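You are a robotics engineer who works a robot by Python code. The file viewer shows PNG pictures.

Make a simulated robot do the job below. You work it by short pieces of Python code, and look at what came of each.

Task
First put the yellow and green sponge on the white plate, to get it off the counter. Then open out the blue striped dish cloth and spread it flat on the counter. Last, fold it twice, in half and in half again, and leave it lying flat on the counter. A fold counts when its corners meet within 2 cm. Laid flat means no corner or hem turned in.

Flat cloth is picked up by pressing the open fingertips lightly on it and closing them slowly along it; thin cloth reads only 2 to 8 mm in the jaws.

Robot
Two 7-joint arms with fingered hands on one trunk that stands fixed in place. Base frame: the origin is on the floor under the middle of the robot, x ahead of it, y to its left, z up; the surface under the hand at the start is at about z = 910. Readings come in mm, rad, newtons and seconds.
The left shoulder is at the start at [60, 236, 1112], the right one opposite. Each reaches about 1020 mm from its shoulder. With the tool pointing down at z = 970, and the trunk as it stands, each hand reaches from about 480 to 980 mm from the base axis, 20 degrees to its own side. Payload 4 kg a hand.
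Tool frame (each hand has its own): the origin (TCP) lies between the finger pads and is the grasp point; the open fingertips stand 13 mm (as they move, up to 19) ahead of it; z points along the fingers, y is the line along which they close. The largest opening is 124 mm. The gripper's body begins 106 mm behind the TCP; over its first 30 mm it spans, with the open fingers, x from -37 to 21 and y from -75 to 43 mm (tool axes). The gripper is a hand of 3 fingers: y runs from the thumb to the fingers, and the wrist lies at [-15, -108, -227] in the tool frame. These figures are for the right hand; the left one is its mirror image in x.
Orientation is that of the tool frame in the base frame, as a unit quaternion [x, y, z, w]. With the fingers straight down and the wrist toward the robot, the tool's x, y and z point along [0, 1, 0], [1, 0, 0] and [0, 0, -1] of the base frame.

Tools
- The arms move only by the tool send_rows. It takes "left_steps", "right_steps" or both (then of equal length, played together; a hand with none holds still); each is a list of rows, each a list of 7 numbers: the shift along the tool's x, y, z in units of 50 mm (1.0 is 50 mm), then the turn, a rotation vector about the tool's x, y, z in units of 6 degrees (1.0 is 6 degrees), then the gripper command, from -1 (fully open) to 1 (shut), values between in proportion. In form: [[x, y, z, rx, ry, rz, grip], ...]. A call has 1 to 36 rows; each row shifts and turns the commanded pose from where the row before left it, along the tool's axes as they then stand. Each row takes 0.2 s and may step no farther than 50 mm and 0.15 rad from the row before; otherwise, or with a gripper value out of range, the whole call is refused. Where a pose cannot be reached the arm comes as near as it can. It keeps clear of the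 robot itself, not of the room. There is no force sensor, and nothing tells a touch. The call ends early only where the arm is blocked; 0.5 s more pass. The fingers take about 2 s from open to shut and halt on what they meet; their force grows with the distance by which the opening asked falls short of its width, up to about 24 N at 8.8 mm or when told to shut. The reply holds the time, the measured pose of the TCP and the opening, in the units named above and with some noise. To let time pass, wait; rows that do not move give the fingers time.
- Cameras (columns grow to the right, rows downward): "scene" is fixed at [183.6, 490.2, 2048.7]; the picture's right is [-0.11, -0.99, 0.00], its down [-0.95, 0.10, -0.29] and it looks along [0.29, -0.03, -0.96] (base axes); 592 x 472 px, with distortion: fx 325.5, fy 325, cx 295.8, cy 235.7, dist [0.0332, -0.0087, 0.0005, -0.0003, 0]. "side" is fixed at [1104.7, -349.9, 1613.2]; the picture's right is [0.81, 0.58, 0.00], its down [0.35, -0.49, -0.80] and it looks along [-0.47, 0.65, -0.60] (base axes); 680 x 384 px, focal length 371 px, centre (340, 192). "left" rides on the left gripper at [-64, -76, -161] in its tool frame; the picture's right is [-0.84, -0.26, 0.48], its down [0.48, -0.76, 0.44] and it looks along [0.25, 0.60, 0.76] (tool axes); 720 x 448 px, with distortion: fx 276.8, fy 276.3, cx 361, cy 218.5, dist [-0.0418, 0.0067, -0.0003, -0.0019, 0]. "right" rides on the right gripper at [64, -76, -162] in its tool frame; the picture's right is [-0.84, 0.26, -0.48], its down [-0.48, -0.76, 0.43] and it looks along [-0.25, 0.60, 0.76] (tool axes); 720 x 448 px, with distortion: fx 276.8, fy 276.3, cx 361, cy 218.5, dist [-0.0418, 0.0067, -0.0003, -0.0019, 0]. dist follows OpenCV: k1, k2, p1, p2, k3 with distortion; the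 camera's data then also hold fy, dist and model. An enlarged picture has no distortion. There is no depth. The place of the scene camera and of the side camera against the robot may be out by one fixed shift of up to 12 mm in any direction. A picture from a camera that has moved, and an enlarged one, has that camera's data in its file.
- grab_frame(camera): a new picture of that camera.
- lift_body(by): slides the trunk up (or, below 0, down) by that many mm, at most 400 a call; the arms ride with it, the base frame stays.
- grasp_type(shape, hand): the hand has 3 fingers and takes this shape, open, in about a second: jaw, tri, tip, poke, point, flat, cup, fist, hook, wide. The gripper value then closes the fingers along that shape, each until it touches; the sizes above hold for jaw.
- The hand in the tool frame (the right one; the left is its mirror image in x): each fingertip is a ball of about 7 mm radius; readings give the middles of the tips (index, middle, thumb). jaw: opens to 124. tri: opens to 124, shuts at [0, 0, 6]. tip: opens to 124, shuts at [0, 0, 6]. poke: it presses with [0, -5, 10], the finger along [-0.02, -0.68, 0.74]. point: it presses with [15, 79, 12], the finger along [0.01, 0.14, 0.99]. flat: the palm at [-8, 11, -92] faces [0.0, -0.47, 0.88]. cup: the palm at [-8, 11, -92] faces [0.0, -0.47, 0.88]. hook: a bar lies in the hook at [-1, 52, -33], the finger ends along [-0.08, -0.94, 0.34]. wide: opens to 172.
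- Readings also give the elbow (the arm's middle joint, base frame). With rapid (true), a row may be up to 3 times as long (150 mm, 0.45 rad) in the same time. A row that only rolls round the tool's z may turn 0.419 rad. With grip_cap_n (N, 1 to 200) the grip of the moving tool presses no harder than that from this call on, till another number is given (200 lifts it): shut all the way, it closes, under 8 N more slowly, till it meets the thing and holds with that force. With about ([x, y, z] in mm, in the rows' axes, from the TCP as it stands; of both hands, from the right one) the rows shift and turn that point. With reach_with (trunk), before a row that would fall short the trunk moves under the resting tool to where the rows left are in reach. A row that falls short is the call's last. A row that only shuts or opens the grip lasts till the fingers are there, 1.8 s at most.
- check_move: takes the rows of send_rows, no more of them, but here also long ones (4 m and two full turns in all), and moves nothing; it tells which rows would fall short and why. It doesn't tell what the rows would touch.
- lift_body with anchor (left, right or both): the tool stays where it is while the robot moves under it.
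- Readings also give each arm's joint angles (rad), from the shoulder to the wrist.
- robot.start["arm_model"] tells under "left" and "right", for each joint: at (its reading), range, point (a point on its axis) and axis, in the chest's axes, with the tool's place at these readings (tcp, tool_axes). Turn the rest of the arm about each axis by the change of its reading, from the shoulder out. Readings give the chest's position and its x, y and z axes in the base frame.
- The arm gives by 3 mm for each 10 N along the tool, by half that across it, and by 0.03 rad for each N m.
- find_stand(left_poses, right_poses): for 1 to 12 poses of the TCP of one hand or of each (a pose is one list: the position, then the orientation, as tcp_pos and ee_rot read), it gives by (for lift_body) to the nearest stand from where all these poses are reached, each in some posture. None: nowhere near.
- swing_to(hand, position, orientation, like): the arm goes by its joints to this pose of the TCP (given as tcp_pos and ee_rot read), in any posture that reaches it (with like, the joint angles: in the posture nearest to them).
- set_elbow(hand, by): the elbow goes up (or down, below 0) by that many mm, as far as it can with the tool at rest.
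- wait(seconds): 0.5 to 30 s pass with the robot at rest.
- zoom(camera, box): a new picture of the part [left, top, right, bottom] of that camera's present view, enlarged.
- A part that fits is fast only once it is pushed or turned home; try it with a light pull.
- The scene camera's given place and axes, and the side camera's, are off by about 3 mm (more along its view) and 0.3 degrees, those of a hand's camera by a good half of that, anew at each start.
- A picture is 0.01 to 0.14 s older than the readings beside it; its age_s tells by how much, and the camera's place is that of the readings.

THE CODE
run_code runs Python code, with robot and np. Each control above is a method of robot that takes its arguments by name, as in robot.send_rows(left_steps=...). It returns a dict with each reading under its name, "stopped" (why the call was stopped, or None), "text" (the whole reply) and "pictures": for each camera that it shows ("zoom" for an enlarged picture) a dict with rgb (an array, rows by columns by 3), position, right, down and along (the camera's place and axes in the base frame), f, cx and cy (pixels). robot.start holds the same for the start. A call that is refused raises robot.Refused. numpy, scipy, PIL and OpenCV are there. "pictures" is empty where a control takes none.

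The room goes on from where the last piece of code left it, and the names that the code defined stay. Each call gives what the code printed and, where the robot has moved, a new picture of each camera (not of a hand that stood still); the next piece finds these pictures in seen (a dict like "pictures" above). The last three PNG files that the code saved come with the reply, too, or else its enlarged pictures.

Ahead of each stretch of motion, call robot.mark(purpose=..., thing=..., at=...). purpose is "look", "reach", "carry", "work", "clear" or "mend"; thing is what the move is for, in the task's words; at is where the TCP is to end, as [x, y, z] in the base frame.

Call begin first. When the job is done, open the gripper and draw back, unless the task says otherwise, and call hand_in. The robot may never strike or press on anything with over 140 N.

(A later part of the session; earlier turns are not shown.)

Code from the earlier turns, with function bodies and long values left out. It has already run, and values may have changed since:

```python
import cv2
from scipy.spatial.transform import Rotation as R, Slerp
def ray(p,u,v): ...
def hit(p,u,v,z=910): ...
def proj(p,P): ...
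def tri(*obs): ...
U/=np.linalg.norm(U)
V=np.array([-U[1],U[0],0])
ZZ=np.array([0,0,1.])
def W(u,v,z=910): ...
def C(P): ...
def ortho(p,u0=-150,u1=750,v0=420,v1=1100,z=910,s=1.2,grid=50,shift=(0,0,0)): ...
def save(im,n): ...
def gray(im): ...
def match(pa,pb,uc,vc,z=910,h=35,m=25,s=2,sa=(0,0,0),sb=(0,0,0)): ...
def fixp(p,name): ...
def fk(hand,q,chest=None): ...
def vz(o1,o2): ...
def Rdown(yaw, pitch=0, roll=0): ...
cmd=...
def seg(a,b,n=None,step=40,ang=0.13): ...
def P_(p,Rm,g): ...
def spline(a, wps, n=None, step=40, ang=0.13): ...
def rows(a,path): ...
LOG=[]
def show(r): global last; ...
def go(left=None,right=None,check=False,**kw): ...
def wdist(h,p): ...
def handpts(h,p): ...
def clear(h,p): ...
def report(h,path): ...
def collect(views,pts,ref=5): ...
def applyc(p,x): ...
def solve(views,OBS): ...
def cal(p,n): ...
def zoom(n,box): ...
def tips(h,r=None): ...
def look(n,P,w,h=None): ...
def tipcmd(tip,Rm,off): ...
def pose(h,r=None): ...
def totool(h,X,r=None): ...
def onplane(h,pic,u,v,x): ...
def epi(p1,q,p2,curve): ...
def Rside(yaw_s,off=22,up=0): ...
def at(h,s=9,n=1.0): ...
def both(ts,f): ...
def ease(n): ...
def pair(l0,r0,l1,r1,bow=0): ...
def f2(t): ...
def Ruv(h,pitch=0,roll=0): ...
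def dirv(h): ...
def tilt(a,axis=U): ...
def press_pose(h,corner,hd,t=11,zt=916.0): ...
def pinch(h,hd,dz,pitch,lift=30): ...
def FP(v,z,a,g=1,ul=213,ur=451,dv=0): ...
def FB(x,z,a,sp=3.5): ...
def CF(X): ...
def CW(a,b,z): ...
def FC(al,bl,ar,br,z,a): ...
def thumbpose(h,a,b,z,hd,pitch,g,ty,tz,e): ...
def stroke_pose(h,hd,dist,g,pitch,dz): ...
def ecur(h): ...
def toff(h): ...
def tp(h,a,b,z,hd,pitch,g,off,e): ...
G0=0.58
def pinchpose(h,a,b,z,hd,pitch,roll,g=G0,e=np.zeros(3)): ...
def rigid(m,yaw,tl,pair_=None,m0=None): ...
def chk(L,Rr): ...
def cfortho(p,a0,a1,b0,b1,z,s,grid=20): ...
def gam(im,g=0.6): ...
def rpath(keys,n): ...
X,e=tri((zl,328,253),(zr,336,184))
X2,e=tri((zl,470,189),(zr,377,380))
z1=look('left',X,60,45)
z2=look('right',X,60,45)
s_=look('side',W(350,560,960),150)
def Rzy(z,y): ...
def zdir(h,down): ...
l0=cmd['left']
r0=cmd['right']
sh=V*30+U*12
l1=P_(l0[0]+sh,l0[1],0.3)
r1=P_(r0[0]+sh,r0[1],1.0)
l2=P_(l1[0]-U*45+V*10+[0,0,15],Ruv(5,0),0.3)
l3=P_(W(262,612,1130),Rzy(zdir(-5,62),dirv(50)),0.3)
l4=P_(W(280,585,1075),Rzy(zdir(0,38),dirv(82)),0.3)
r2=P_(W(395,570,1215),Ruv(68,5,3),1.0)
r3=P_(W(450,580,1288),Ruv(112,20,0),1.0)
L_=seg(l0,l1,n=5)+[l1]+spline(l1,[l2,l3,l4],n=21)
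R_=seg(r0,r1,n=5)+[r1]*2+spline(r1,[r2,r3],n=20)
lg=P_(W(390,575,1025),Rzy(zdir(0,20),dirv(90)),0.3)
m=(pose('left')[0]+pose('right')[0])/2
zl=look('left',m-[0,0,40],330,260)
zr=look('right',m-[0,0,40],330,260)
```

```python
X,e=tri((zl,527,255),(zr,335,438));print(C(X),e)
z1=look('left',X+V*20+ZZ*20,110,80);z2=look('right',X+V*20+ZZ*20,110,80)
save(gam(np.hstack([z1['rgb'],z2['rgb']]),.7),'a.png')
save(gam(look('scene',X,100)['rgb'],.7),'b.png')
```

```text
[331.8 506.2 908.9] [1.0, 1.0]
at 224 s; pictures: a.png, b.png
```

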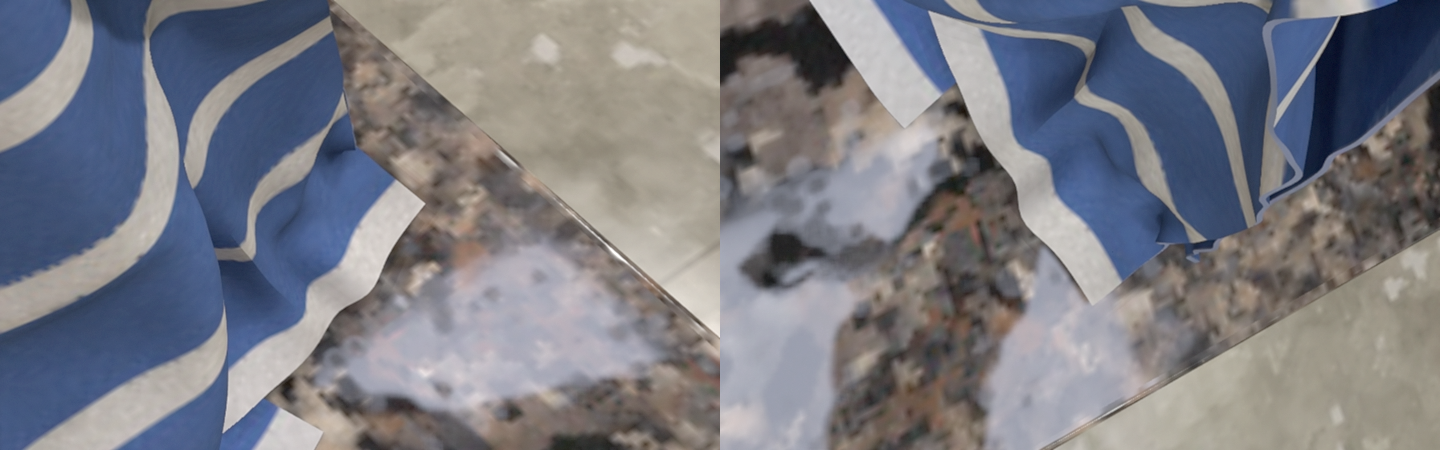

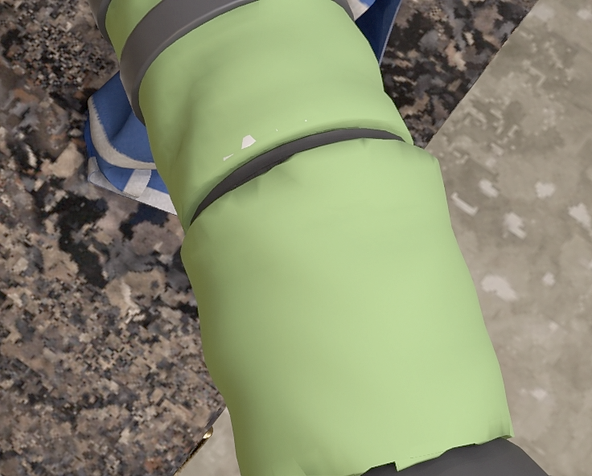

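```python
l0=cmd['left'];r0=cmd['right']
for rh,zh,dn in [(49,95,25),(30,76,25),(10,56,25),(-5,41,25)]:
    r3=P_(W(415,605,1285),Ruv(rh,12,0),1.0)
    B=W(415,605,1020)+dirv(rh+194)*55
    Rg=Rzy(zdir(zh,dn),dirv(zh+90));lg=P_(B+Rg[:,2]*10,Rg,0.4);ls=P_(B-Rg[:,2]*80,Rg,0.4)
    l2=P_(W(270,610,1150),Ruv(30,0),0.4);l3=P_(W(270,520,1120),Rzy(zdir(zh,65),dirv((zh+90)*0.65)),0.4)
    L=[l2,l3]+seg(l3,ls,n=4)+[lg];Rr=seg(r0,r3,n=3)
    lf=P_(W(240,470,1215),Rzy(zdir(0,70),dirv(75)),1);rf=P_(W(505,470,1200),Ruv(121,5),1)
    Rr=Rr+[r3]*(len(L)-3)+seg(r3,rf,n=6);L=L+seg(lg,lf,n=6)
    print(rh,zh,chk(L,Rr).split('\n')[0]);report('left',L);report('right',Rr)
```

```text
49 95 left hand would fall short: row 2, 3, 4, 5, 6, 7, 8, 9, 10, 11, 12 (row 2: the arm would meet the other arm; short by 59.0 mm and 1.03 rad; another posture of the arm reaches the last pose; with reach_with the robot looks for a place from which the rows are in reach)
left 13 rows; wrist max 659 {'kettle': 195, 'handle': 284, 'switch': 223, 'shelf': 222}
right 13 rows; wrist max 718 {'kettle': 240, 'handle': 296, 'switch': 320, 'shelf': 206}
30 76 left hand would fall short: row 2, 3, 4, 5, 6, 7, 8, 9, 10, 11, 12 (row 2: the arm would meet the other arm; short by 54.0 mm and 0.838 rad; another posture of the arm reaches the last pose; with reach_with the robot looks for a place from which the rows are in reach)
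left 13 rows; wrist max 573 {'kettle': 195, 'handle': 284, 'switch': 219, 'shelf': 222}
right 13 rows; wrist max 744 {'kettle': 243, 'handle': 298, 'switch': 320, 'shelf': 207}
10 56 left hand would fall short: row 2, 3, 4, 5, 6, 7, 8, 9, 10, 11, 12 (row 2: the arm would meet the other arm; short by 42.0 mm and 0.559 rad; another posture of the arm reaches the last pose; with reach_with the robot looks for a place from which the rows are in reach)
left 13 rows; wrist max 536 {'kettle': 195, 'handle': 284, 'switch': 200, 'shelf': 222}
right 13 rows; wrist max 783 {'kettle': 245, 'handle': 300, 'switch': 320, 'shelf': 172}
-5 41 left hand would fall short: row 3 (row 3: the arm would meet the other arm; short by 12.0 mm and 0.157 rad; another posture of the arm reaches the last pose; with reach_with the robot looks for a place from which the rows are in reach)
left 13 rows; wrist max 536 {'kettle': 195, 'handle': 273, 'switch': 185, 'shelf': 222}
right 13 rows; wrist max 818 {'kettle': 247, 'handle': 301, 'switch': 320, 'shelf': 143}
at 224 s; pictures: scene, side
```

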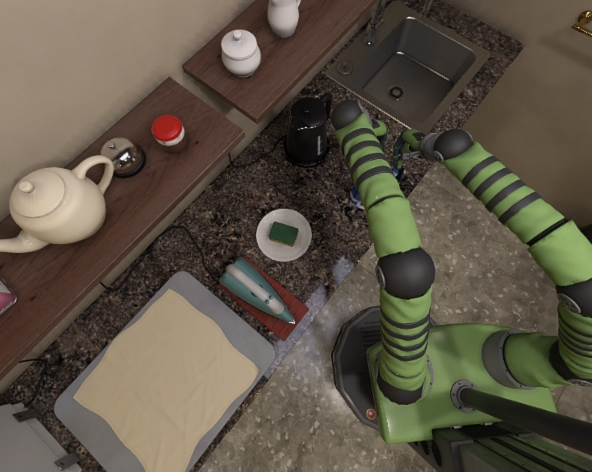

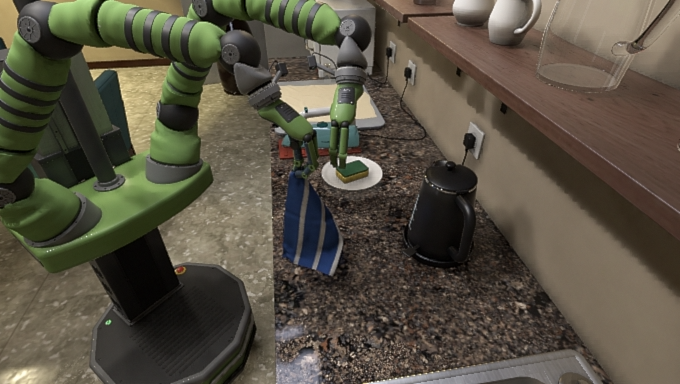

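```python
def mk(rh,zh,dn,ur=430,vr=595,zr=1280,pit=12):
    r3=P_(W(ur,vr,zr),Ruv(rh,pit,0),1.0)
    B=W(ur,vr,zr-265)+dirv(rh+194)*55
    Rg=Rzy(zdir(zh,dn),dirv(zh+90));lg=P_(B+Rg[:,2]*10,Rg,0.4);ls=P_(B-Rg[:,2]*80,Rg,0.4)
    l2=P_(W(255,620,1120),Ruv(15,0),0.4);l3=P_(W(235,540,1050),Rzy(zdir(zh-30,62),dirv((zh+90)*0.55)),0.4)
    return r3,l2,l3,ls,lg
for rh,zh,dn in [(49,95,25),(38,84,25),(30,76,25),(20,66,25)]:
    r3,l2,l3,ls,lg=mk(rh,zh,dn)
    L=seg(l0,l2,n=2)+seg(l2,l3,n=4)+seg(l3,ls,n=5)+[lg];Rr=seg(r0,r3,n=4)
    lf=P_(W(240,470,1215),Rzy(zdir(0,70),dirv(75)),1);rf=P_(W(505,470,1200),Ruv(121,5),1)
    lm=P_(W(235,520,1090),Rzy(zdir(30,40),dirv(115)),1);rm=P_(W(455,540,1250),Ruv(90,12),1)
    Rr=Rr+[r3]*(len(L)-4)+seg(r3,rm,n=4)+seg(rm,rf,n=4);L=L+seg(lg,lm,n=4)+seg(lm,lf,n=4)
    print(rh,zh,chk(L,Rr).split('\n')[0]);report('left',L);report('right',Rr)
```

```text
49 95 left hand would fall short: row 8, 9, 10, 11, 12, 13, 14, 17, 18, 19, 20 (row 8: the arm would meet the other arm; short by 30.0 mm and 0.227 rad; another posture of the arm reaches the last pose; with reach_with the robot looks for a place from which the rows are in reach)
left 20 rows; wrist max 672 {'kettle': 183, 'handle': 263, 'switch': 231, 'shelf': 137}
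right 20 rows; wrist max 710 {'kettle': 243, 'handle': 298, 'switch': 317, 'shelf': 217}
38 84 left hand would fall short: row 7, 8, 9, 10, 11, 12, 13, 14, 15, 16 (row 7: the arm would meet the other arm; short by 13.0 mm and 0.105 rad; another posture of the arm reaches the last pose; with reach_with the robot looks for a place from which the rows are in reach)
left 20 rows; wrist max 622 {'kettle': 183, 'handle': 263, 'switch': 230, 'shelf': 137}
right 20 rows; wrist max 722 {'kettle': 244, 'handle': 298, 'switch': 316, 'shelf': 217}
30 76 left hand would fall short: row 7, 8, 9, 10, 11, 12, 13, 14, 15, 16 (row 7: joint 7 at its end (1 is at the shoulder); short by 12.0 mm and 0.105 rad; another posture of the arm reaches the last pose; with reach_with the robot looks for a place from which the rows are in reach)
left 20 rows; wrist max 606 {'kettle': 183, 'handle': 263, 'switch': 222, 'shelf': 137}
right 20 rows; wrist max 734 {'kettle': 244, 'handle': 299, 'switch': 316, 'shelf': 217}
20 66 left hand would fall short: row 7, 8, 9, 10, 11, 12, 13, 14, 15, 16 (row 7: joint 7 at its end (1 is at the shoulder); short by 4.0 mm and 0.035 rad; another posture of the arm reaches the last pose; with reach_with the robot looks for a place from which the rows are in reach)
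left 20 rows; wrist max 606 {'kettle': 183, 'handle': 263, 'switch': 213, 'shelf': 137}
right 20 rows; wrist max 753 {'kettle': 245, 'handle': 300, 'switch': 316, 'shelf': 203}
at 224 s; pictures: scene, side
```

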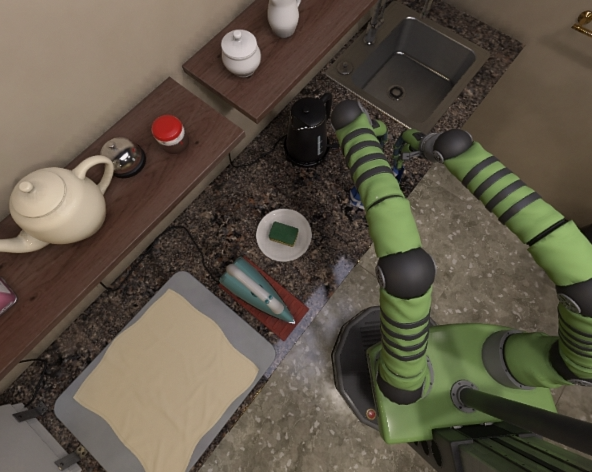

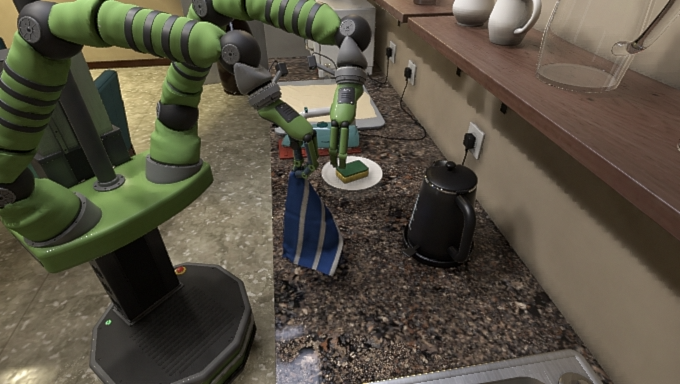

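```python
def mk(rh,zh,dn,ur=430,vr=595,zr=1280,pit=12):
    r3=P_(W(ur,vr,zr),Ruv(rh,pit,0),1.0)
    B=W(ur,vr,zr-265)+dirv(rh+194)*55
    Rg=Rzy(zdir(zh,dn),dirv(zh-90));lg=P_(B+Rg[:,2]*10,Rg,0.4);ls=P_(B-Rg[:,2]*80,Rg,0.4)
    l2=P_(W(262,620,1140),Ruv(-10,0),0.4);l3=P_(W(265,520,1075),Rzy(zdir(zh,58),dirv(-5)),0.4)
    return r3,l2,l3,ls,lg
def lpose(u,v,z,tl,hd=-90,lean=0,g=1): return P_(W(u,v,z),tilt(tl)@tilt(-lean,V)@Ruv(hd),g)
def rpose(u,v,z,tl,hd=125,g=1): return P_(W(u,v,z),tilt(tl)@Ruv(hd,-3),g)
print(C(lpose(0,0,0,20,lean=20)[1][:,2]))
for rh,zh,dn,hd in [(49,95,25,-90),(60,106,25,-80),(35,80,25,-70)]:
    r3,l2,l3,ls,lg=mk(rh,zh,dn)
    L=seg(l0,l2,n=2)+seg(l2,l3,n=3)+seg(l3,ls,n=3)+[lg];Rr=seg(r0,r3,n=4)
    lf=lpose(232,455,1220,10,hd,20);rf=rpose(490,455,1200,10)
    lm=P_(W(240,520,1110),Rzy(zdir(45,45),dirv(-45)),1);rm=P_(W(455,540,1250),Ruv(90,12),1)
    Rr=Rr+[r3]*(len(L)-4)+seg(r3,rm,n=3)+seg(rm,rf,n=3);L=L+seg(lg,lm,n=3)+seg(lm,lf,n=3)
    for v,z,tl in[(448,1150,10),(580,1110,18),(708,1045,26),(630,1010,26),(535,935,26)]:
        L.append(lpose(232,v,z+10,tl,hd,20));Rr.append(rpose(490,v,z,tl if v>600 or z>1000 else 0))
    print(rh,zh,hd,chk(L,Rr).split('\n')[0]);report('left',L);report('right',Rr)
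```

```text
[ 0.3  0.3 -0.9]
49 95 -90 left hand would fall short: row 8 (row 8: the arm would meet the other arm; short by 34.0 mm and 0.14 rad; another posture of the arm reaches the last pose; with reach_with the robot looks for a place from which the rows are in reach)
left 20 rows; wrist max 632 {'kettle': 147, 'handle': 272, 'switch': 211, 'shelf': 109}
right 20 rows; wrist max 760 {'kettle': 130, 'handle': 144, 'switch': 123, 'shelf': 217}
60 106 -80 left hand would fall short: row 7, 8, 9, 10 (row 7: the arm would meet the other arm; short by 36.0 mm and 0.122 rad; another posture of the arm reaches the last pose; with reach_with the robot looks for a place from which the rows are in reach)
left 20 rows; wrist max 632 {'kettle': 147, 'handle': 272, 'switch': 210, 'shelf': 109}
right 20 rows; wrist max 760 {'kettle': 130, 'handle': 144, 'switch': 123, 'shelf': 214}
35 80 -70 every row is in reach
left 20 rows; wrist max 632 {'kettle': 148, 'handle': 272, 'switch': 209, 'shelf': 113}
right 20 rows; wrist max 760 {'kettle': 130, 'handle': 144, 'switch': 123, 'shelf': 217}
at 224 s; pictures: scene, side
```

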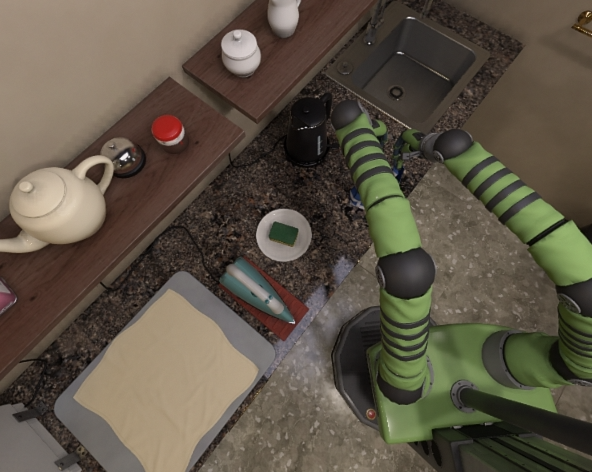

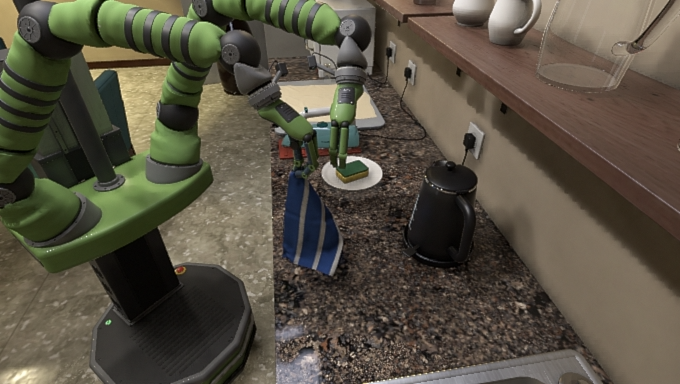

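```python
r3,l2,l3,ls,lg=mk(33,78,25,ur=435,vr=598,zr=1282)
ls2=P_(ls[0]-dirv(0)*45-ls[1][:,2]*10+[0,0,0],Rzy(zdir(70,32),dirv(-14)),0.4)
L_=spline(l0,[l2,l3,ls2],n=18);R_=spline(r0,[P_(W(395,580,1225),Ruv(42,4,2),1),r3],n=12)
print(C(ls2[0]));report('left',L_);report('right',R_)
t_=chk(L_,R_);print(t_)
if 'every row' in t_:
    robot.mark(purpose='mend',thing='blue striped dish cloth (take its white corner)',at=[float(x) for x in ls2[0]])
    go(left=L_,right=R_)
    c=W(420,570,1030)
    save(gam(look('side',c+[0,0,50],300)['rgb'],.7),'a.png');save(gam(look('left',c,330,260)['rgb'],.7),'b.png');save(gam(look('right',c,200,150)['rgb'],.7),'c.png')
```

```text
[ 335.5  478.  1055. ]
left 18 rows; wrist max 657 {'kettle': 181, 'handle': 258, 'switch': 257, 'shelf': 99}
right 12 rows; wrist max 734 {'kettle': 242, 'handle': 298, 'switch': 306, 'shelf': 214}
every row is in reach
left fingertips at the last pose, as now bent (base frame): [[588.0, 69.0, 1048.0], [595.0, 74.0, 1062.0], [568.0, 125.0, 1051.0]]
right fingertips at the last pose, as now bent (base frame): [[735.0, 116.0, 1282.0], [733.0, 100.0, 1282.0], [724.0, 111.0, 1277.0]]
left uvz [ 336.3  476.6 1057. ] err [ 0.8 -1.4  2. ] aerr 0.2 g 0.40 gap 38.4 [[-7.2, 25.7, 4.6], [9.2, 26.3, 5.7], [0.1, -27.3, 8.2]] q [-0.906, 0.374, -0.513, 2.468, -2.864, 0.719, 1.681]
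right uvz [ 433.4  596.2 1284.6] err [-1.6 -1.8  2.6] aerr 0.2 g 1.00 gap 2.4 [[7.7, 4.6, 2.9], [-8.7, 6.7, 3.7], [0.4, -6.1, 6.9]] q [-1.103, 0.991, -0.984, 0.871, -0.08, 1.014, 0.728]
t 228.7 stopped None chest [0.6, 0.1, 1111.6]
at 230 s; pictures: scene, right, left, side, a.png, b.png, c.png
```

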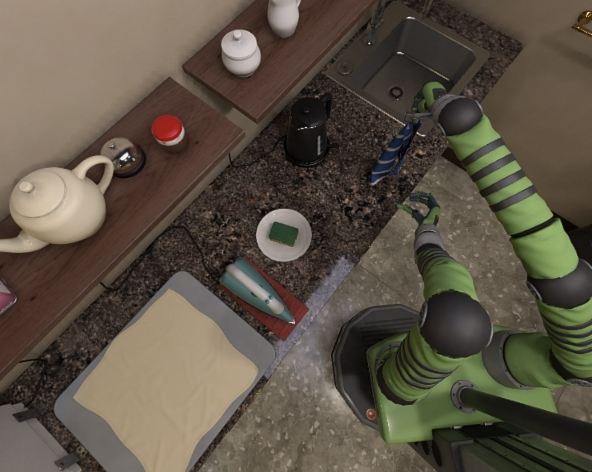

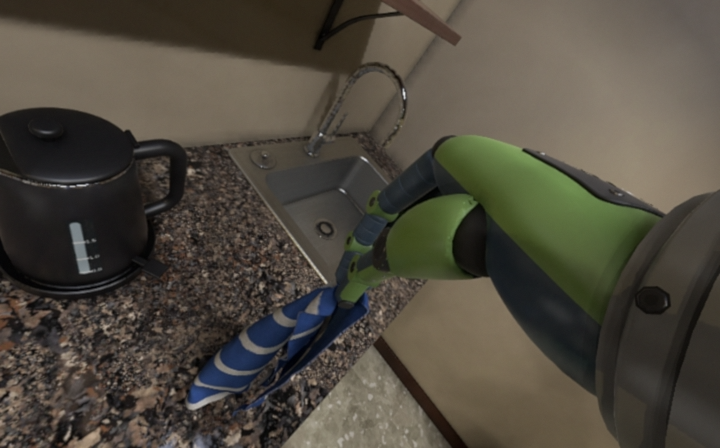

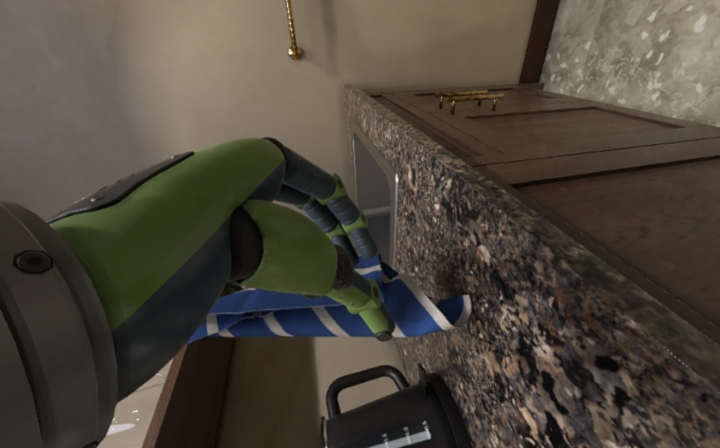

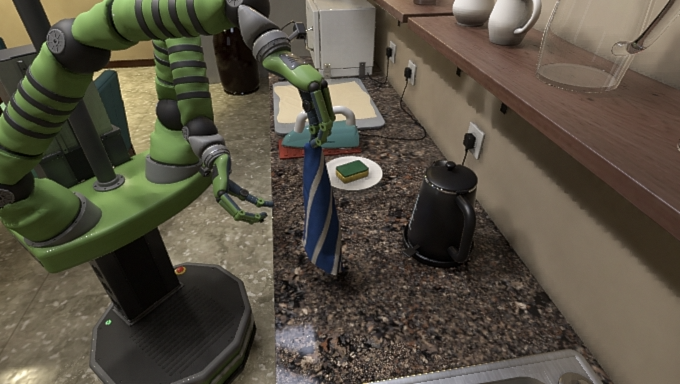

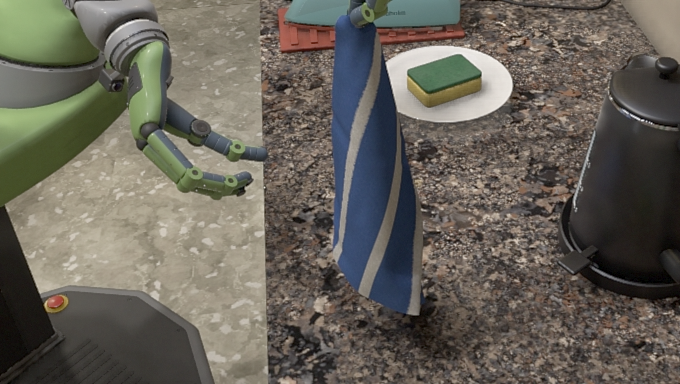

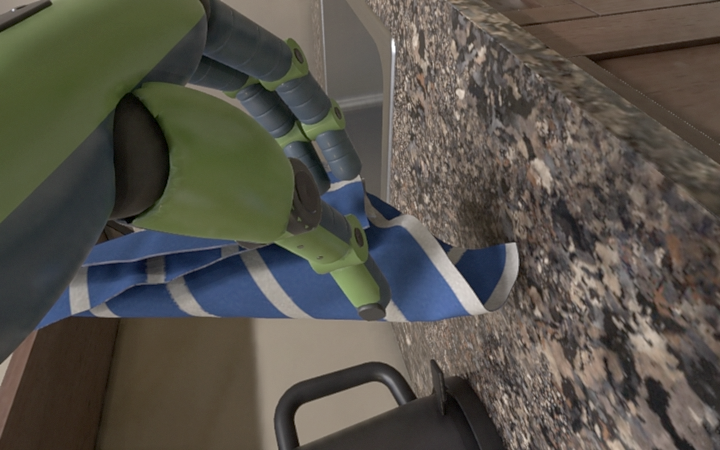

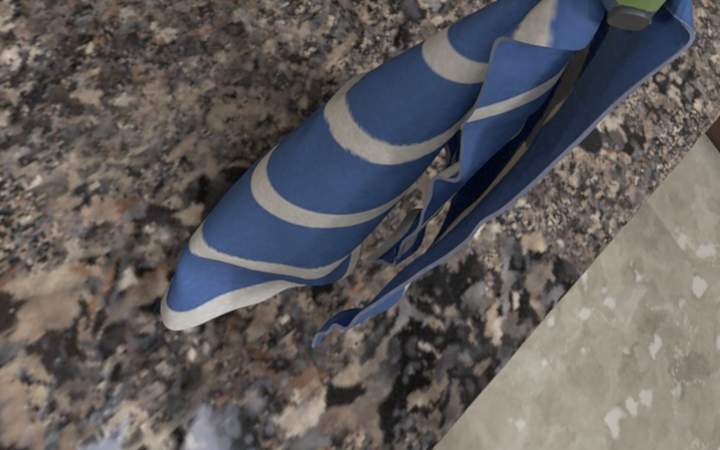

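```python
c=W(425,585,1020)
zr=look('right',c,110,85);zl=look('left',c,110,85);zc=look('scene',c+[0,0,20],70);zs=look('side',c,100)
save(gam(np.hstack([zl['rgb'],zr['rgb']]),.6),'a.png')
save(gam(cv2.resize(zc['rgb'],None,fx=1.5,fy=1.5,interpolation=cv2.INTER_CUBIC),.6),'b.png')
save(gam(cv2.resize(zs['rgb'],None,fx=1.5,fy=1.5,interpolation=cv2.INTER_CUBIC),.6),'c.png')
print(C(zl['position']),C(zr['position']),C(zc['position']),C(zs['position']))
```

```text
[ 210.   340.7 1083.8] [ 308.7  590.3 1425. ] [-220.6  483.2 2043.4] [1025.5  550.6 1609.3]
at 230 s; pictures: a.png, b.png, c.png
```

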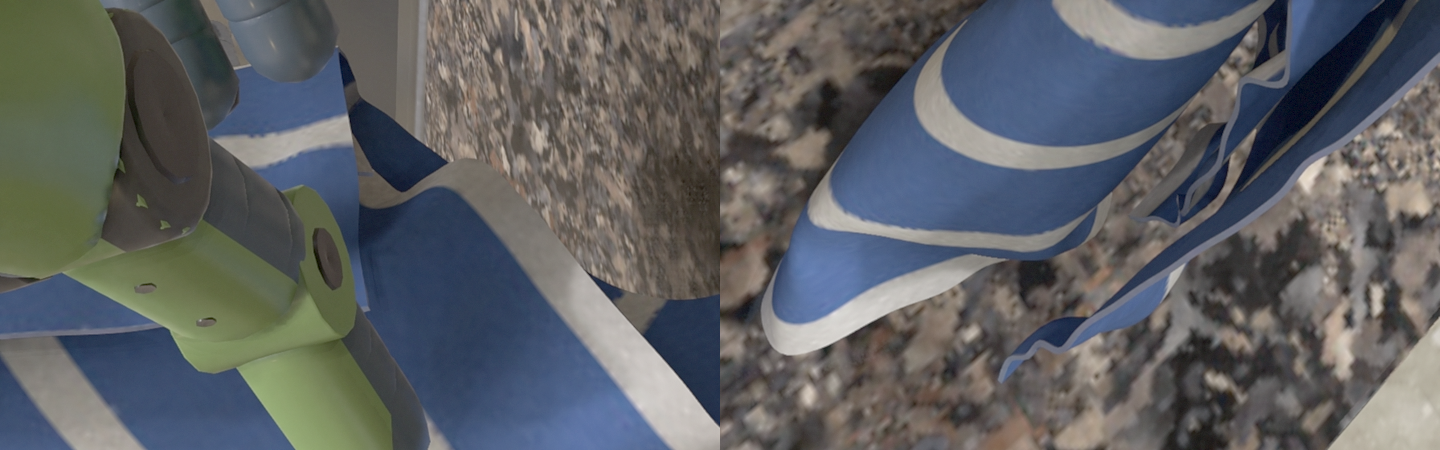

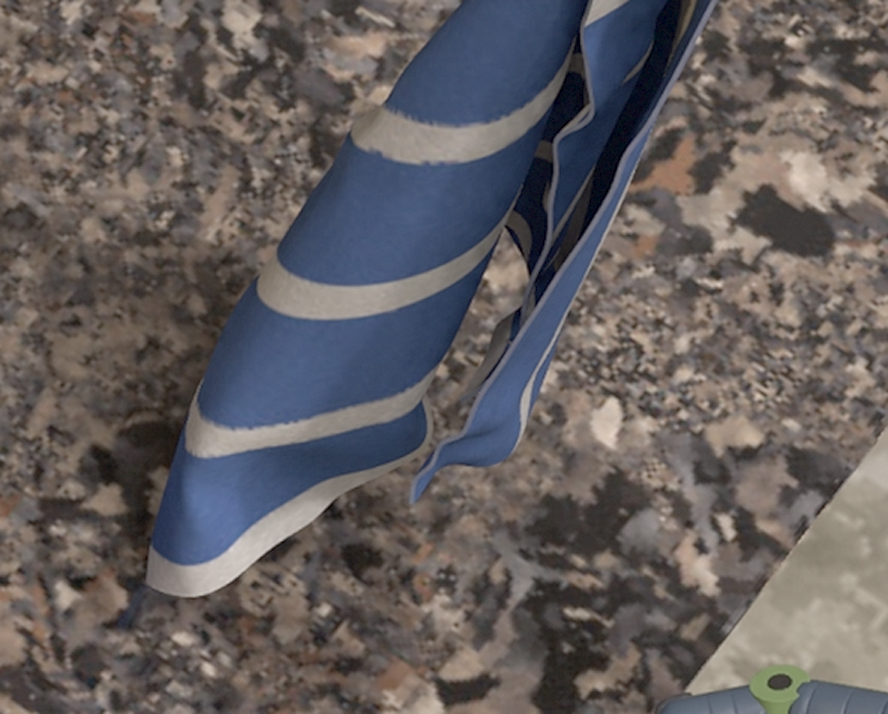

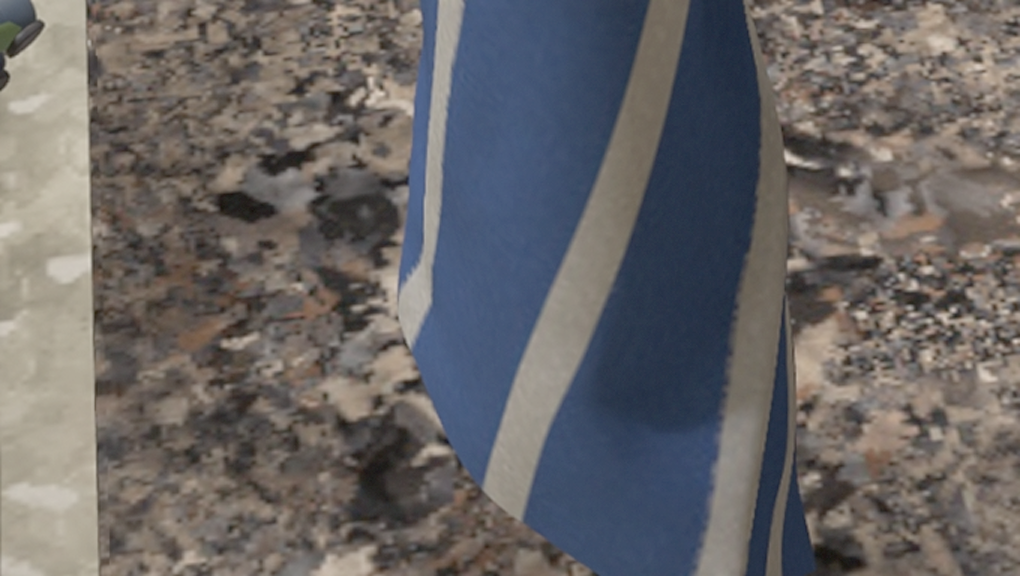

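```python
X,e=tri((zl,370,310),(zr,281,381),(zc,413/1.5,500/1.5));print('TR',C(X),e)
X,e=tri((zr,410,217),(zc,458/1.5,402/1.5));print('BL',C(X),e)
for z in (1000,1010,1020,1030): print(z,C(hit(zr,410,217,z)),C(hit(zc,458/1.5,402/1.5,z)),C(hit(zr,500,125,z)),C(hit(zr,457,222,z)))
# white hem of left lobe
for q in [(420,190),(470,160),(520,195),(600,290),(660,365),(380,208)]:
    X,e,w_=epi(zl,q,zr,[(60,352),(120,338),(190,302),(280,262),(340,258),(372,240),(386,215),(388,200)]);print(q,C(X),e,w_)
for q in [(362,250),(355,180),(348,120),(338,50)]:
    X,e,w_=epi(zl,q,zr,[(281,381),(305,358),(345,345),(400,326),(440,305),(462,275),(470,255)]);print('TRedge',q,C(X),e,w_)
for q in [(150,328),(10,336)]:
    X,e,w_=epi(zl,q,zr,[(281,381),(310,345),(370,320),(420,285),(520,215),(620,135),(720,55)]);print('bluehem',q,C(X),e,w_)
```

```text
TR [ 392.1  570.3 1028.2] [0.8, 0.5, 1.1]
BL [ 436.6  578.8 1009.9] [0.4, 0.4]
1000 [ 439.5  578.9 1000. ] [ 443.   579.3 1000. ] [ 470.4  582.  1000. ] [ 448.2  569.9 1000. ]
1010 [ 436.4  579.2 1010. ] [ 436.7  578.4 1010. ] [ 466.6  582.2 1010. ] [ 444.9  570.4 1010. ]
1020 [ 433.3  579.4 1020. ] [ 430.3  577.5 1020. ] [ 462.8  582.4 1020. ] [ 441.7  570.8 1020. ]
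1030 [ 430.2  579.7 1030. ] [ 424.   576.5 1030. ] [ 459.   582.6 1030. ] [ 438.4  571.3 1030. ]
(420, 190) [ 429.4  581.4 1005.1] [0.0, 0.0] [375.5 233.8]
(470, 160) [436.6 582.6 990.6] [0.0, 0.0] [383.1 220.2]
(520, 195) [424.3 583.4 983.1] [0.0, 0.0] [332.5 258.5]
(600, 290) [403.9 595.4 971.5] [0.1, 0.1] [223.8 287. ]
(660, 365) [386.4 600.7 965. ] [0.0, 0.0] [140.4 327.5]
(380, 208) [ 426.7  581.8 1015.3] [0.0, 0.0] [376.1 232.7]
TRedge (362, 250) [ 404.2  568.2 1025.9] [0.1, 0.1] [333.3 348.8]
TRedge (355, 180) [ 417.8  562.  1023.7] [0.1, 0.1] [397.7 326.8]
TRedge (348, 120) [ 433.1  559.8 1021. ] [0.0, 0.0] [453.8 286.2]
TRedge (338, 50) [ 445.4  558.  1017.2] [6.0, 6.0] [469.3 256.7]
bluehem (150, 328) [ 398.1  571.4 1071. ] [0.0, 0.0] [352.5 327.3]
bluehem (10, 336) [ 402.   570.5 1098. ] [0.1, 0.1] [407.5 293.8]
at 230 s; pictures: none, as the robot has not moved
```

```python
c=W(410,590,1060)
zr=look('right',c,170,130);zl=look('left',c,210,150);zc=look('scene',c+[0,0,20],80)
save(gam(zl['rgb'],.6),'a.png');save(gam(zr['rgb'],.6),'b.png');save(gam(zc['rgb'],.6),'c.png')
```

```text
at 230 s; pictures: a.png, b.png, c.png
```

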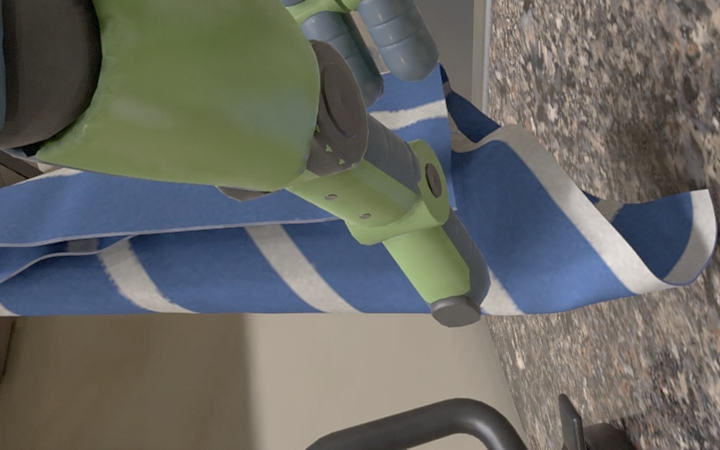

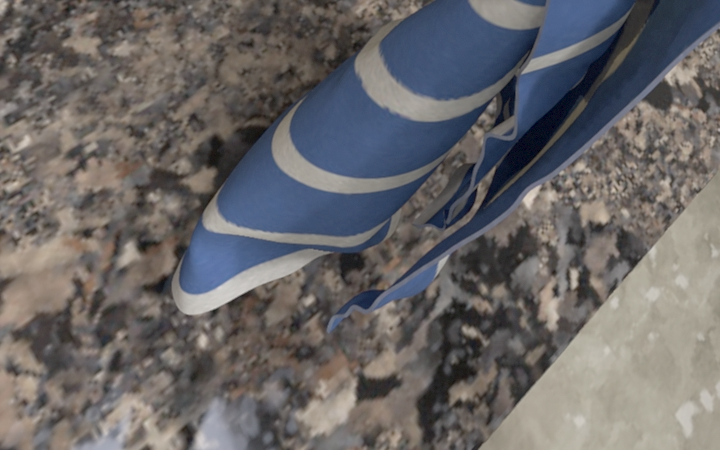

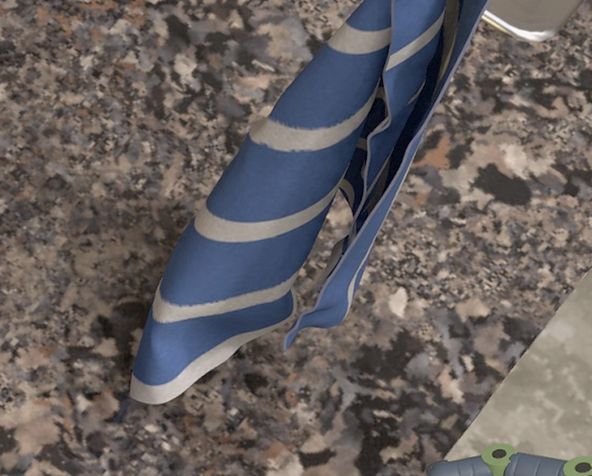

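```python
s2=[(278,135),(280,158),(300,175),(335,184),(385,183),(420,172),(445,155)]
s1=[(210,205),(208,222),(240,232),(300,239),(350,241),(380,228)]
s3=[(365,55),(375,85),(400,103),(435,111),(470,102),(500,83),(525,55)]
for nm,s,qs in(('s1',s1,[(495,295),(510,310)]),('s2',s2,[(265,228),(290,262),(320,295),(345,312)]),('s3',s3,[(115,250),(135,280),(165,305)])):
    for q in qs:
        X,e,w_=epi(zl,q,zr,s);print(nm,q,C(X),e,w_)
print(C(tips('left')[0]),C(tips('left')[1]),C(tips('left')[2]))
```

```text
s1 (495, 295) [ 386.7  618.4 1013.8] [0.0, 0.0] [234.7 230.3]
s1 (510, 310) [ 383.4  625.1 1008.6] [0.1, 0.1] [213.3 223.7]
s2 (265, 228) [ 418.   593.2 1095.7] [0.1, 0.1] [414.2 173.8]
s2 (290, 262) [ 406.8  600.9 1088.3] [0.0, 0.0] [364.2 183.4]
s2 (320, 295) [ 398.2  612.4 1079.1] [0.0, 0.0] [313.1 178.4]
s2 (345, 312) [ 396.   622.9 1070.6] [0.0, 0.0] [284.2 161.5]
s3 (115, 250) [ 425.6  598.1 1152.6] [0.0, 0.0] [483.8  93.3]
s3 (135, 280) [ 414.3  603.2 1145.7] [0.1, 0.1] [433.5 110.7]
s3 (165, 305) [ 409.7  615.1 1136.9] [0.0, 0.0] [388.5  94.8]
[ 361.1  468.5 1049.7] [ 364.1  477.7 1063.1] [ 312.8  491.7 1051.4]
at 230 s; pictures: none, as the robot has not moved
```

```python
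l0=cmd['left'];r0=cmd['right']
TR=W(392.1,570.3,1028.2)
Rg=Rzy(zdir(4,22),dirv(94))
Gp=TR+dirv(-12)*12+ZZ*11-V*9
lg=P_(Gp,Rg,0.5);ls=P_(Gp-Rg[:,2]*55,Rg,0.5)
def XL(u,v,z,pit=10,lean=22,hd=0,g=1): return P_(W(u,v,z),tilt(lean)@Ruv(hd,pit),g)
def XR(u,v,z,hd=135,pit=-3,g=1): return P_(W(u,v,z),Ruv(hd,pit),g)
for dn in (35,50,65):
    lm=P_(W(325,525,1075),Rzy(zdir(40,dn),ZZ+0.01*dirv(40)),0.5)
    L=seg(l0,lm,n=5)+seg(lm,ls,n=5)+[lg];Rr=[r0]*len(L)
    # spread
    l5=P_(W(330,690,1095),Rzy(zdir(-25,35),dirv(65)),1);r5=XR(440,570,1275,60,12)
    l6=P_(W(375,750,1170),Rzy(zdir(-50,65),dirv(20)),1);r6=XR(420,520,1245,100,12)
    l7=XL(390,755,1228);r7=XR(390,492,1215,135,5)
    L+=seg(lg,l5,n=2)+seg(l5,l6,n=2)+seg(l6,l7,n=2);Rr+=seg(r0,r5,n=2)+seg(r5,r6,n=2)+seg(r6,r7,n=2)
    for u,z in[(300,1160),(220,1100),(142,1045),(230,1010),(305,932)]:
        L.append(XL(u+8,778,z+8,pit=10 if u!=305 else 35));Rr.append(XR(u,515,z))
    print(dn,chk(L,Rr).split('\n')[0]);report('left',L);report('right',Rr)
```

```text
35 left hand would fall short: row 3, 4, 5, 6, 7, 8, 9 (row 3: joint 4, 5 at its end (1 is at the shoulder); short by 3.0 mm and 0.087 rad; another posture of the arm reaches the last pose; with reach_with the robot looks for a place from which the rows are in reach)
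left 22 rows; wrist max 718 {'kettle': 35, 'handle': 134, 'switch': 75, 'shelf': 7}
right 22 rows; wrist max 734 {'kettle': 266, 'handle': 310, 'switch': 269, 'shelf': 214}
50 every row is in reach
left 22 rows; wrist max 718 {'kettle': 35, 'handle': 134, 'switch': 75, 'shelf': 7}
right 22 rows; wrist max 734 {'kettle': 266, 'handle': 310, 'switch': 269, 'shelf': 214}
65 every row is in reach
left 22 rows; wrist max 718 {'kettle': 35, 'handle': 134, 'switch': 75, 'shelf': 7}
right 22 rows; wrist max 734 {'kettle': 266, 'handle': 310, 'switch': 269, 'shelf': 214}
at 230 s; pictures: scene, side
```

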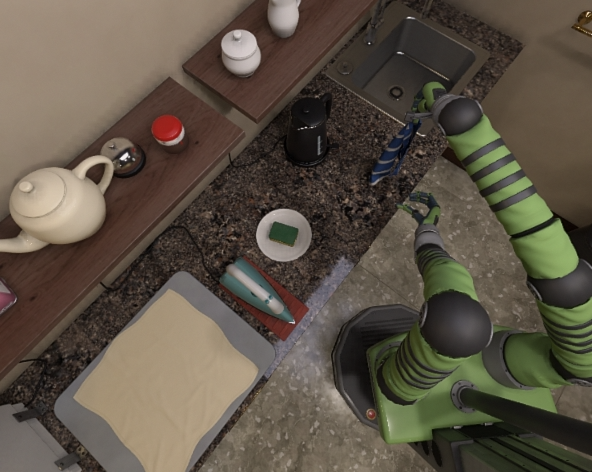

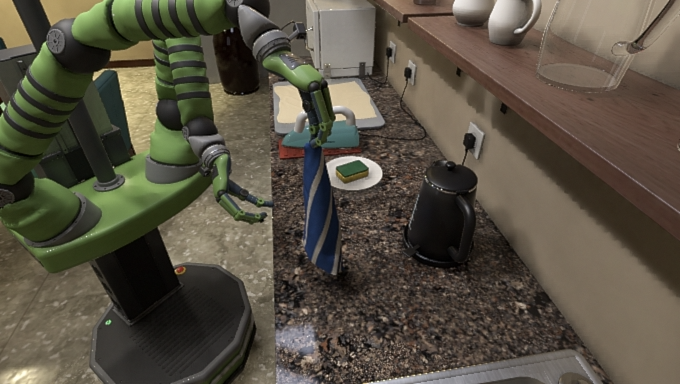

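```python
l0=cmd['left'];r0=cmd['right']
S=W(552,632,1292);d_=dirv(194)
def rp(s,z,h,p): q=S+d_*s;q[2]=z;return P_(q,Ruv(h,p),1.0)
wp1=[P_(W(505,618,1296),Ruv(68,16),1),rp(0,1292,100,20)]
wp2=[rp(70,1240,100,16),rp(150,1165,100,12),rp(215,1100,98,8)]
wp3=[rp(285,1025,80,3),rp(340,965,58,0),rp(372,931,48,-3)]
R1=spline(r0,wp1,n=14);R2=spline(R1[-1],wp2,n=13);R3=spline(R2[-1],wp3,n=13)
lw=P_(W(45,625,1075),Ruv(28,0),G0)
L1=spline(l0,[P_(W(230,530,1085),Rzy(zdir(60,55),dirv(0)),0.5),P_(W(110,595,1085),Ruv(20,6),G0),lw],n=20)
report('left',L1);report('right',R1+R2+R3);print(C(R3[-1][0]))
print(chk(L1,R1+R2+R3[1::3]+[R3[-1]]))
```

```text
left 20 rows; wrist max 430 {'kettle': 279, 'handle': 396, 'switch': 327, 'shelf': 218}
right 40 rows; wrist max 785 {'kettle': 210, 'handle': 261, 'switch': 244, 'shelf': 181}
[191. 542. 931.]
left hand would fall short: row 12, 13, 14, 15, 16, 17, 18, 19, 20, 21, 22, 23, 24, 25, 26, 27, 28, 29, 30, 31, 32 (row 12: joint 1, 5 at its end (1 is at the shoulder); short by 14.0 mm and 0.07 rad; another posture of the arm reaches the last pose; with reach_with the robot looks for a place from which the rows are in reach)
right hand would fall short: row 14 (row 14: the arm is stretched; short by 5.0 mm and 0.052 rad; the last pose is in reach with the trunk moved by -150.0 mm; with reach_with the robot looks for a place from which the rows are in reach)
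left fingertips at the last pose, as now bent (base frame): [[498.0, 390.0, 1072.0], [503.0, 407.0, 1072.0], [449.0, 414.0, 1069.0]]
right fingertips at the last pose, as now bent (base frame): [[522.0, 251.0, 929.0], [524.0, 235.0, 929.0], [511.0, 244.0, 927.0]]
at 230 s; pictures: scene, side
```

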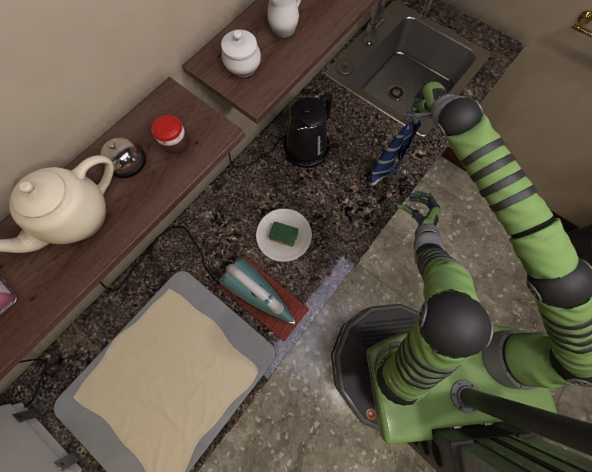

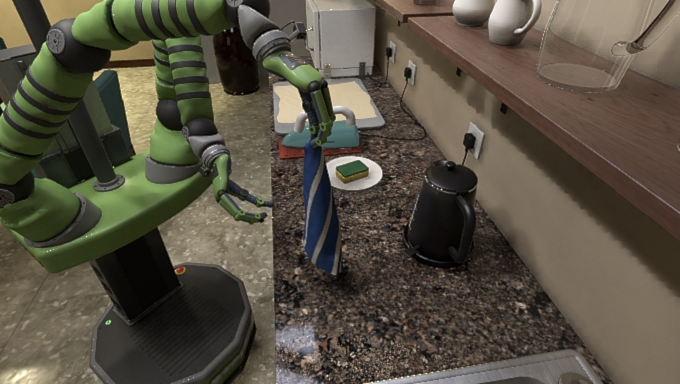

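```python
for r in LOG:
    if 'left_tcp_pos' in r:
        Rm=R.from_quat(r['left_ee_rot']).as_matrix();y=C(Rm[:,1])
        print(r['time'],np.round(C(r['left_tcp_pos'])),round(np.degrees(np.arctan2(y[1],y[0]))),np.round(r['left_joint angles'],2).tolist(),np.round(r['left_elbow']).tolist())
```

```text
5.9 [568. 745. 980.] -48 [0.18, 1.15, 0.52, 0.85, -0.05, 0.64, -2.04] [436.0, 325.0, 1219.0]
10.0 [591. 766. 932.] -48 [0.13, 1.34, 0.52, 0.55, -0.06, 0.75, -2.09] [453.0, 285.0, 1155.0]
14.9 [ 26. 725. 942.] 15 [0.96, 0.28, 0.5, 2.37, 0.04, -0.52, -1.56] [158.0, 463.0, 1427.0]
19.5 [  16.  698. 1052.] 33 [0.98, 0.02, 0.48, 2.07, 0.25, 0.37, -1.06] [98.0, 397.0, 1476.0]
23.1 [  16.  698. 1052.] 33 [0.98, 0.02, 0.48, 2.07, 0.25, 0.37, -1.06] [101.0, 395.0, 1476.0]
24.6 [  16.  698. 1052.] 33 [0.98, 0.02, 0.48, 2.07, 0.25, 0.37, -1.06] [101.0, 395.0, 1476.0]
26.6 [  16.  698. 1052.] 33 [0.98, 0.02, 0.48, 2.07, 0.25, 0.37, -1.06] [101.0, 395.0, 1476.0]
30.6 [  14.  699. 1052.] 33 [0.98, 0.02, 0.48, 2.07, 0.24, 0.37, -1.05] [100.0, 399.0, 1476.0]
32.2 [  15.  699. 1052.] 33 [0.98, 0.02, 0.48, 2.07, 0.25, 0.37, -1.06] [97.0, 396.0, 1479.0]
33.7 [  16.  698. 1052.] 33 [0.98, 0.02, 0.48, 2.07, 0.25, 0.37, -1.06] [100.0, 396.0, 1474.0]
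35.8 [  15.  698. 1052.] 33 [0.98, 0.02, 0.48, 2.07, 0.25, 0.37, -1.06] [100.0, 396.0, 1474.0]
38.5 [276. 629. 937.] 45 [-0.05, 0.5, -0.07, 1.96, -1.28, 0.27, 1.08] [287.0, 338.0, 1425.0]
41.0 [283. 635. 927.] 45 [-0.06, 0.54, -0.09, 1.94, -1.3, 0.25, 1.11] [299.0, 336.0, 1418.0]
44.2 [291. 644. 950.] 45 [-0.14, 0.5, -0.18, 1.95, -1.44, 0.21, 1.26] [282.0, 324.0, 1431.0]
48.7 [ 255.  645. 1327.] 40 [-0.24, -0.11, -0.09, 1.94, -1.21, 0.19, 0.88] [57.0, 376.0, 1486.0]
49.7 [ 255.  645. 1327.] 40 [-0.24, -0.11, -0.09, 1.94, -1.21, 0.19, 0.88] [57.0, 376.0, 1486.0]
80.9 [ 255.  645. 1326.] 41 [-0.24, -0.11, -0.09, 1.94, -1.22, 0.18, 0.89] [57.0, 379.0, 1487.0]
83.1 [ 255.  645. 1326.] 41 [-0.24, -0.11, -0.09, 1.94, -1.22, 0.19, 0.89] [57.0, 379.0, 1487.0]
86.1 [ 255.  645. 1327.] 41 [-0.24, -0.11, -0.09, 1.94, -1.22, 0.19, 0.9] [57.0, 379.0, 1487.0]
89.5 [ 256.  644. 1326.] 41 [-0.24, -0.11, -0.09, 1.94, -1.21, 0.19, 0.89] [53.0, 376.0, 1487.0]
95.0 [ 290.  665. 1266.] 45 [-0.19, 0.02, -0.04, 1.98, -2.06, 0.27, 1.78] [109.0, 364.0, 1487.0]
110.4 [ 608.  743. 1202.] 13 [-0.14, 0.96, -0.05, 0.72, -2.44, -0.48, 2.06] [406.0, 256.0, 1314.0]
115.1 [ 426.  745. 1081.] -7 [0.12, 0.75, 0.04, 1.14, -2.48, -0.77, 1.64] [360.0, 359.0, 1346.0]
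118.4 [252. 747. 931.] -27 [0.11, 0.8, -0.31, 1.27, -2.52, -1.08, 1.24] [368.0, 364.0, 1331.0]
123.2 [228. 766. 925.] -30 [0.07, 0.84, -0.42, 1.22, -2.54, -1.15, 1.18] [379.0, 351.0, 1325.0]
125.7 [229. 764. 964.] -30 [0.04, 0.79, -0.44, 1.2, -2.55, -1.2, 1.22] [365.0, 348.0, 1343.0]
128.0 [244. 733. 939.] -49 [0.04, 0.87, -0.43, 1.16, -2.56, -1.36, 0.97] [385.0, 340.0, 1315.0]
131.0 [232. 747. 923.] -49 [0.09, 0.91, -0.42, 1.11, -2.53, -1.39, 0.94] [394.0, 354.0, 1302.0]
135.7 [229. 740. 922.] -49 [0.08, 0.89, -0.43, 1.15, -2.52, -1.37, 0.93] [391.0, 350.0, 1307.0]
140.6 [199. 519. 967.] 45 [-0.91, 0.34, -0.92, 2.38, -2.08, 0.08, 2.03] [180.0, 267.0, 1493.0]
142.6 [206. 524. 925.] 45 [-0.49, 0.37, -0.5, 2.37, -2.4, 0.22, 2.32] [227.0, 293.0, 1469.0]
146.8 [215. 533. 950.] 45 [-0.72, 0.38, -0.74, 2.32, -2.22, 0.1, 2.18] [209.0, 268.0, 1482.0]
150.1 [216. 525. 925.] 45 [-0.46, 0.38, -0.45, 2.36, -2.4, 0.24, 2.33] [228.0, 297.0, 1470.0]
154.2 [223. 533. 924.] 45 [-0.56, 0.44, -0.57, 2.3, -2.28, 0.15, 2.24] [238.0, 276.0, 1467.0]
157.4 [224. 532. 950.] 45 [-0.75, 0.41, -0.77, 2.3, -2.22, 0.08, 2.19] [214.0, 258.0, 1480.0]
161.8 [ 211.  491. 1210.] 44 [-0.84, -0.12, -0.3, 2.15, -1.12, 0.89, 0.98] [60.0, 389.0, 1480.0]
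170.4 [ 212.  707. 1046.] 43 [-0.36, 0.29, -0.44, 2.14, -2.35, 0.44, 1.92] [200.0, 330.0, 1472.0]
173.4 [243. 558. 959.] 51 [-0.5, 0.38, -0.41, 2.26, -1.89, 0.36, 1.9] [227.0, 286.0, 1472.0]
176.0 [254. 546. 928.] 47 [-0.42, 0.44, -0.38, 2.23, -1.96, 0.23, 1.94] [253.0, 288.0, 1459.0]
178.5 [270. 543. 941.] 24 [-0.26, 0.41, -0.25, 2.17, -2.1, 0.01, 1.67] [250.0, 316.0, 1452.0]
180.7 [266. 542. 925.] 20 [-0.07, 0.43, -0.07, 2.18, -2.15, 0.03, 1.61] [261.0, 343.0, 1442.0]
182.3 [262. 542. 926.] 20 [0.09, 0.42, 0.1, 2.2, -2.2, 0.08, 1.62] [257.0, 367.0, 1432.0]
185.3 [465. 631. 957.] 6 [0.22, 0.79, 0.36, 1.61, -2.34, -0.1, 1.5] [363.0, 375.0, 1333.0]
188.7 [472. 639. 929.] 6 [0.26, 0.86, 0.4, 1.57, -2.34, -0.08, 1.44] [377.0, 381.0, 1309.0]
191.4 [471. 639. 928.] 6 [0.26, 0.86, 0.39, 1.57, -2.34, -0.09, 1.44] [377.0, 377.0, 1310.0]
195.9 [385. 536. 930.] 21 [0.52, 0.77, 0.79, 2.11, -2.46, 0.55, 1.68] [332.0, 443.0, 1321.0]
201.0 [241. 637. 970.] -29 [-0.06, 0.58, -0.32, 1.63, -2.62, -0.96, 1.32] [307.0, 341.0, 1403.0]
202.6 [249. 643. 925.] -29 [-0.02, 0.66, -0.31, 1.62, -2.58, -0.91, 1.26] [332.0, 339.0, 1382.0]
204.4 [254. 640. 926.] -29 [-0.04, 0.67, -0.31, 1.61, -2.58, -0.9, 1.27] [337.0, 336.0, 1386.0]
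208.5 [258. 636. 951.] -29 [-0.07, 0.63, -0.33, 1.61, -2.58, -0.94, 1.31] [323.0, 332.0, 1394.0]
213.5 [ 319.  621. 1173.] -15 [-0.44, 0.51, -0.59, 1.33, -2.62, -1.18, 1.85] [269.0, 278.0, 1445.0]
218.2 [ 319.  656. 1179.] -11 [-0.4, 0.55, -0.61, 1.23, -2.59, -1.2, 1.87] [286.0, 280.0, 1438.0]
228.7 [ 336.  477. 1057.] -18 [-0.91, 0.37, -0.51, 2.47, -2.86, 0.72, 1.68] [184.0, 238.0, 1493.0]
at 230 s; pictures: none, as the robot has not moved
```

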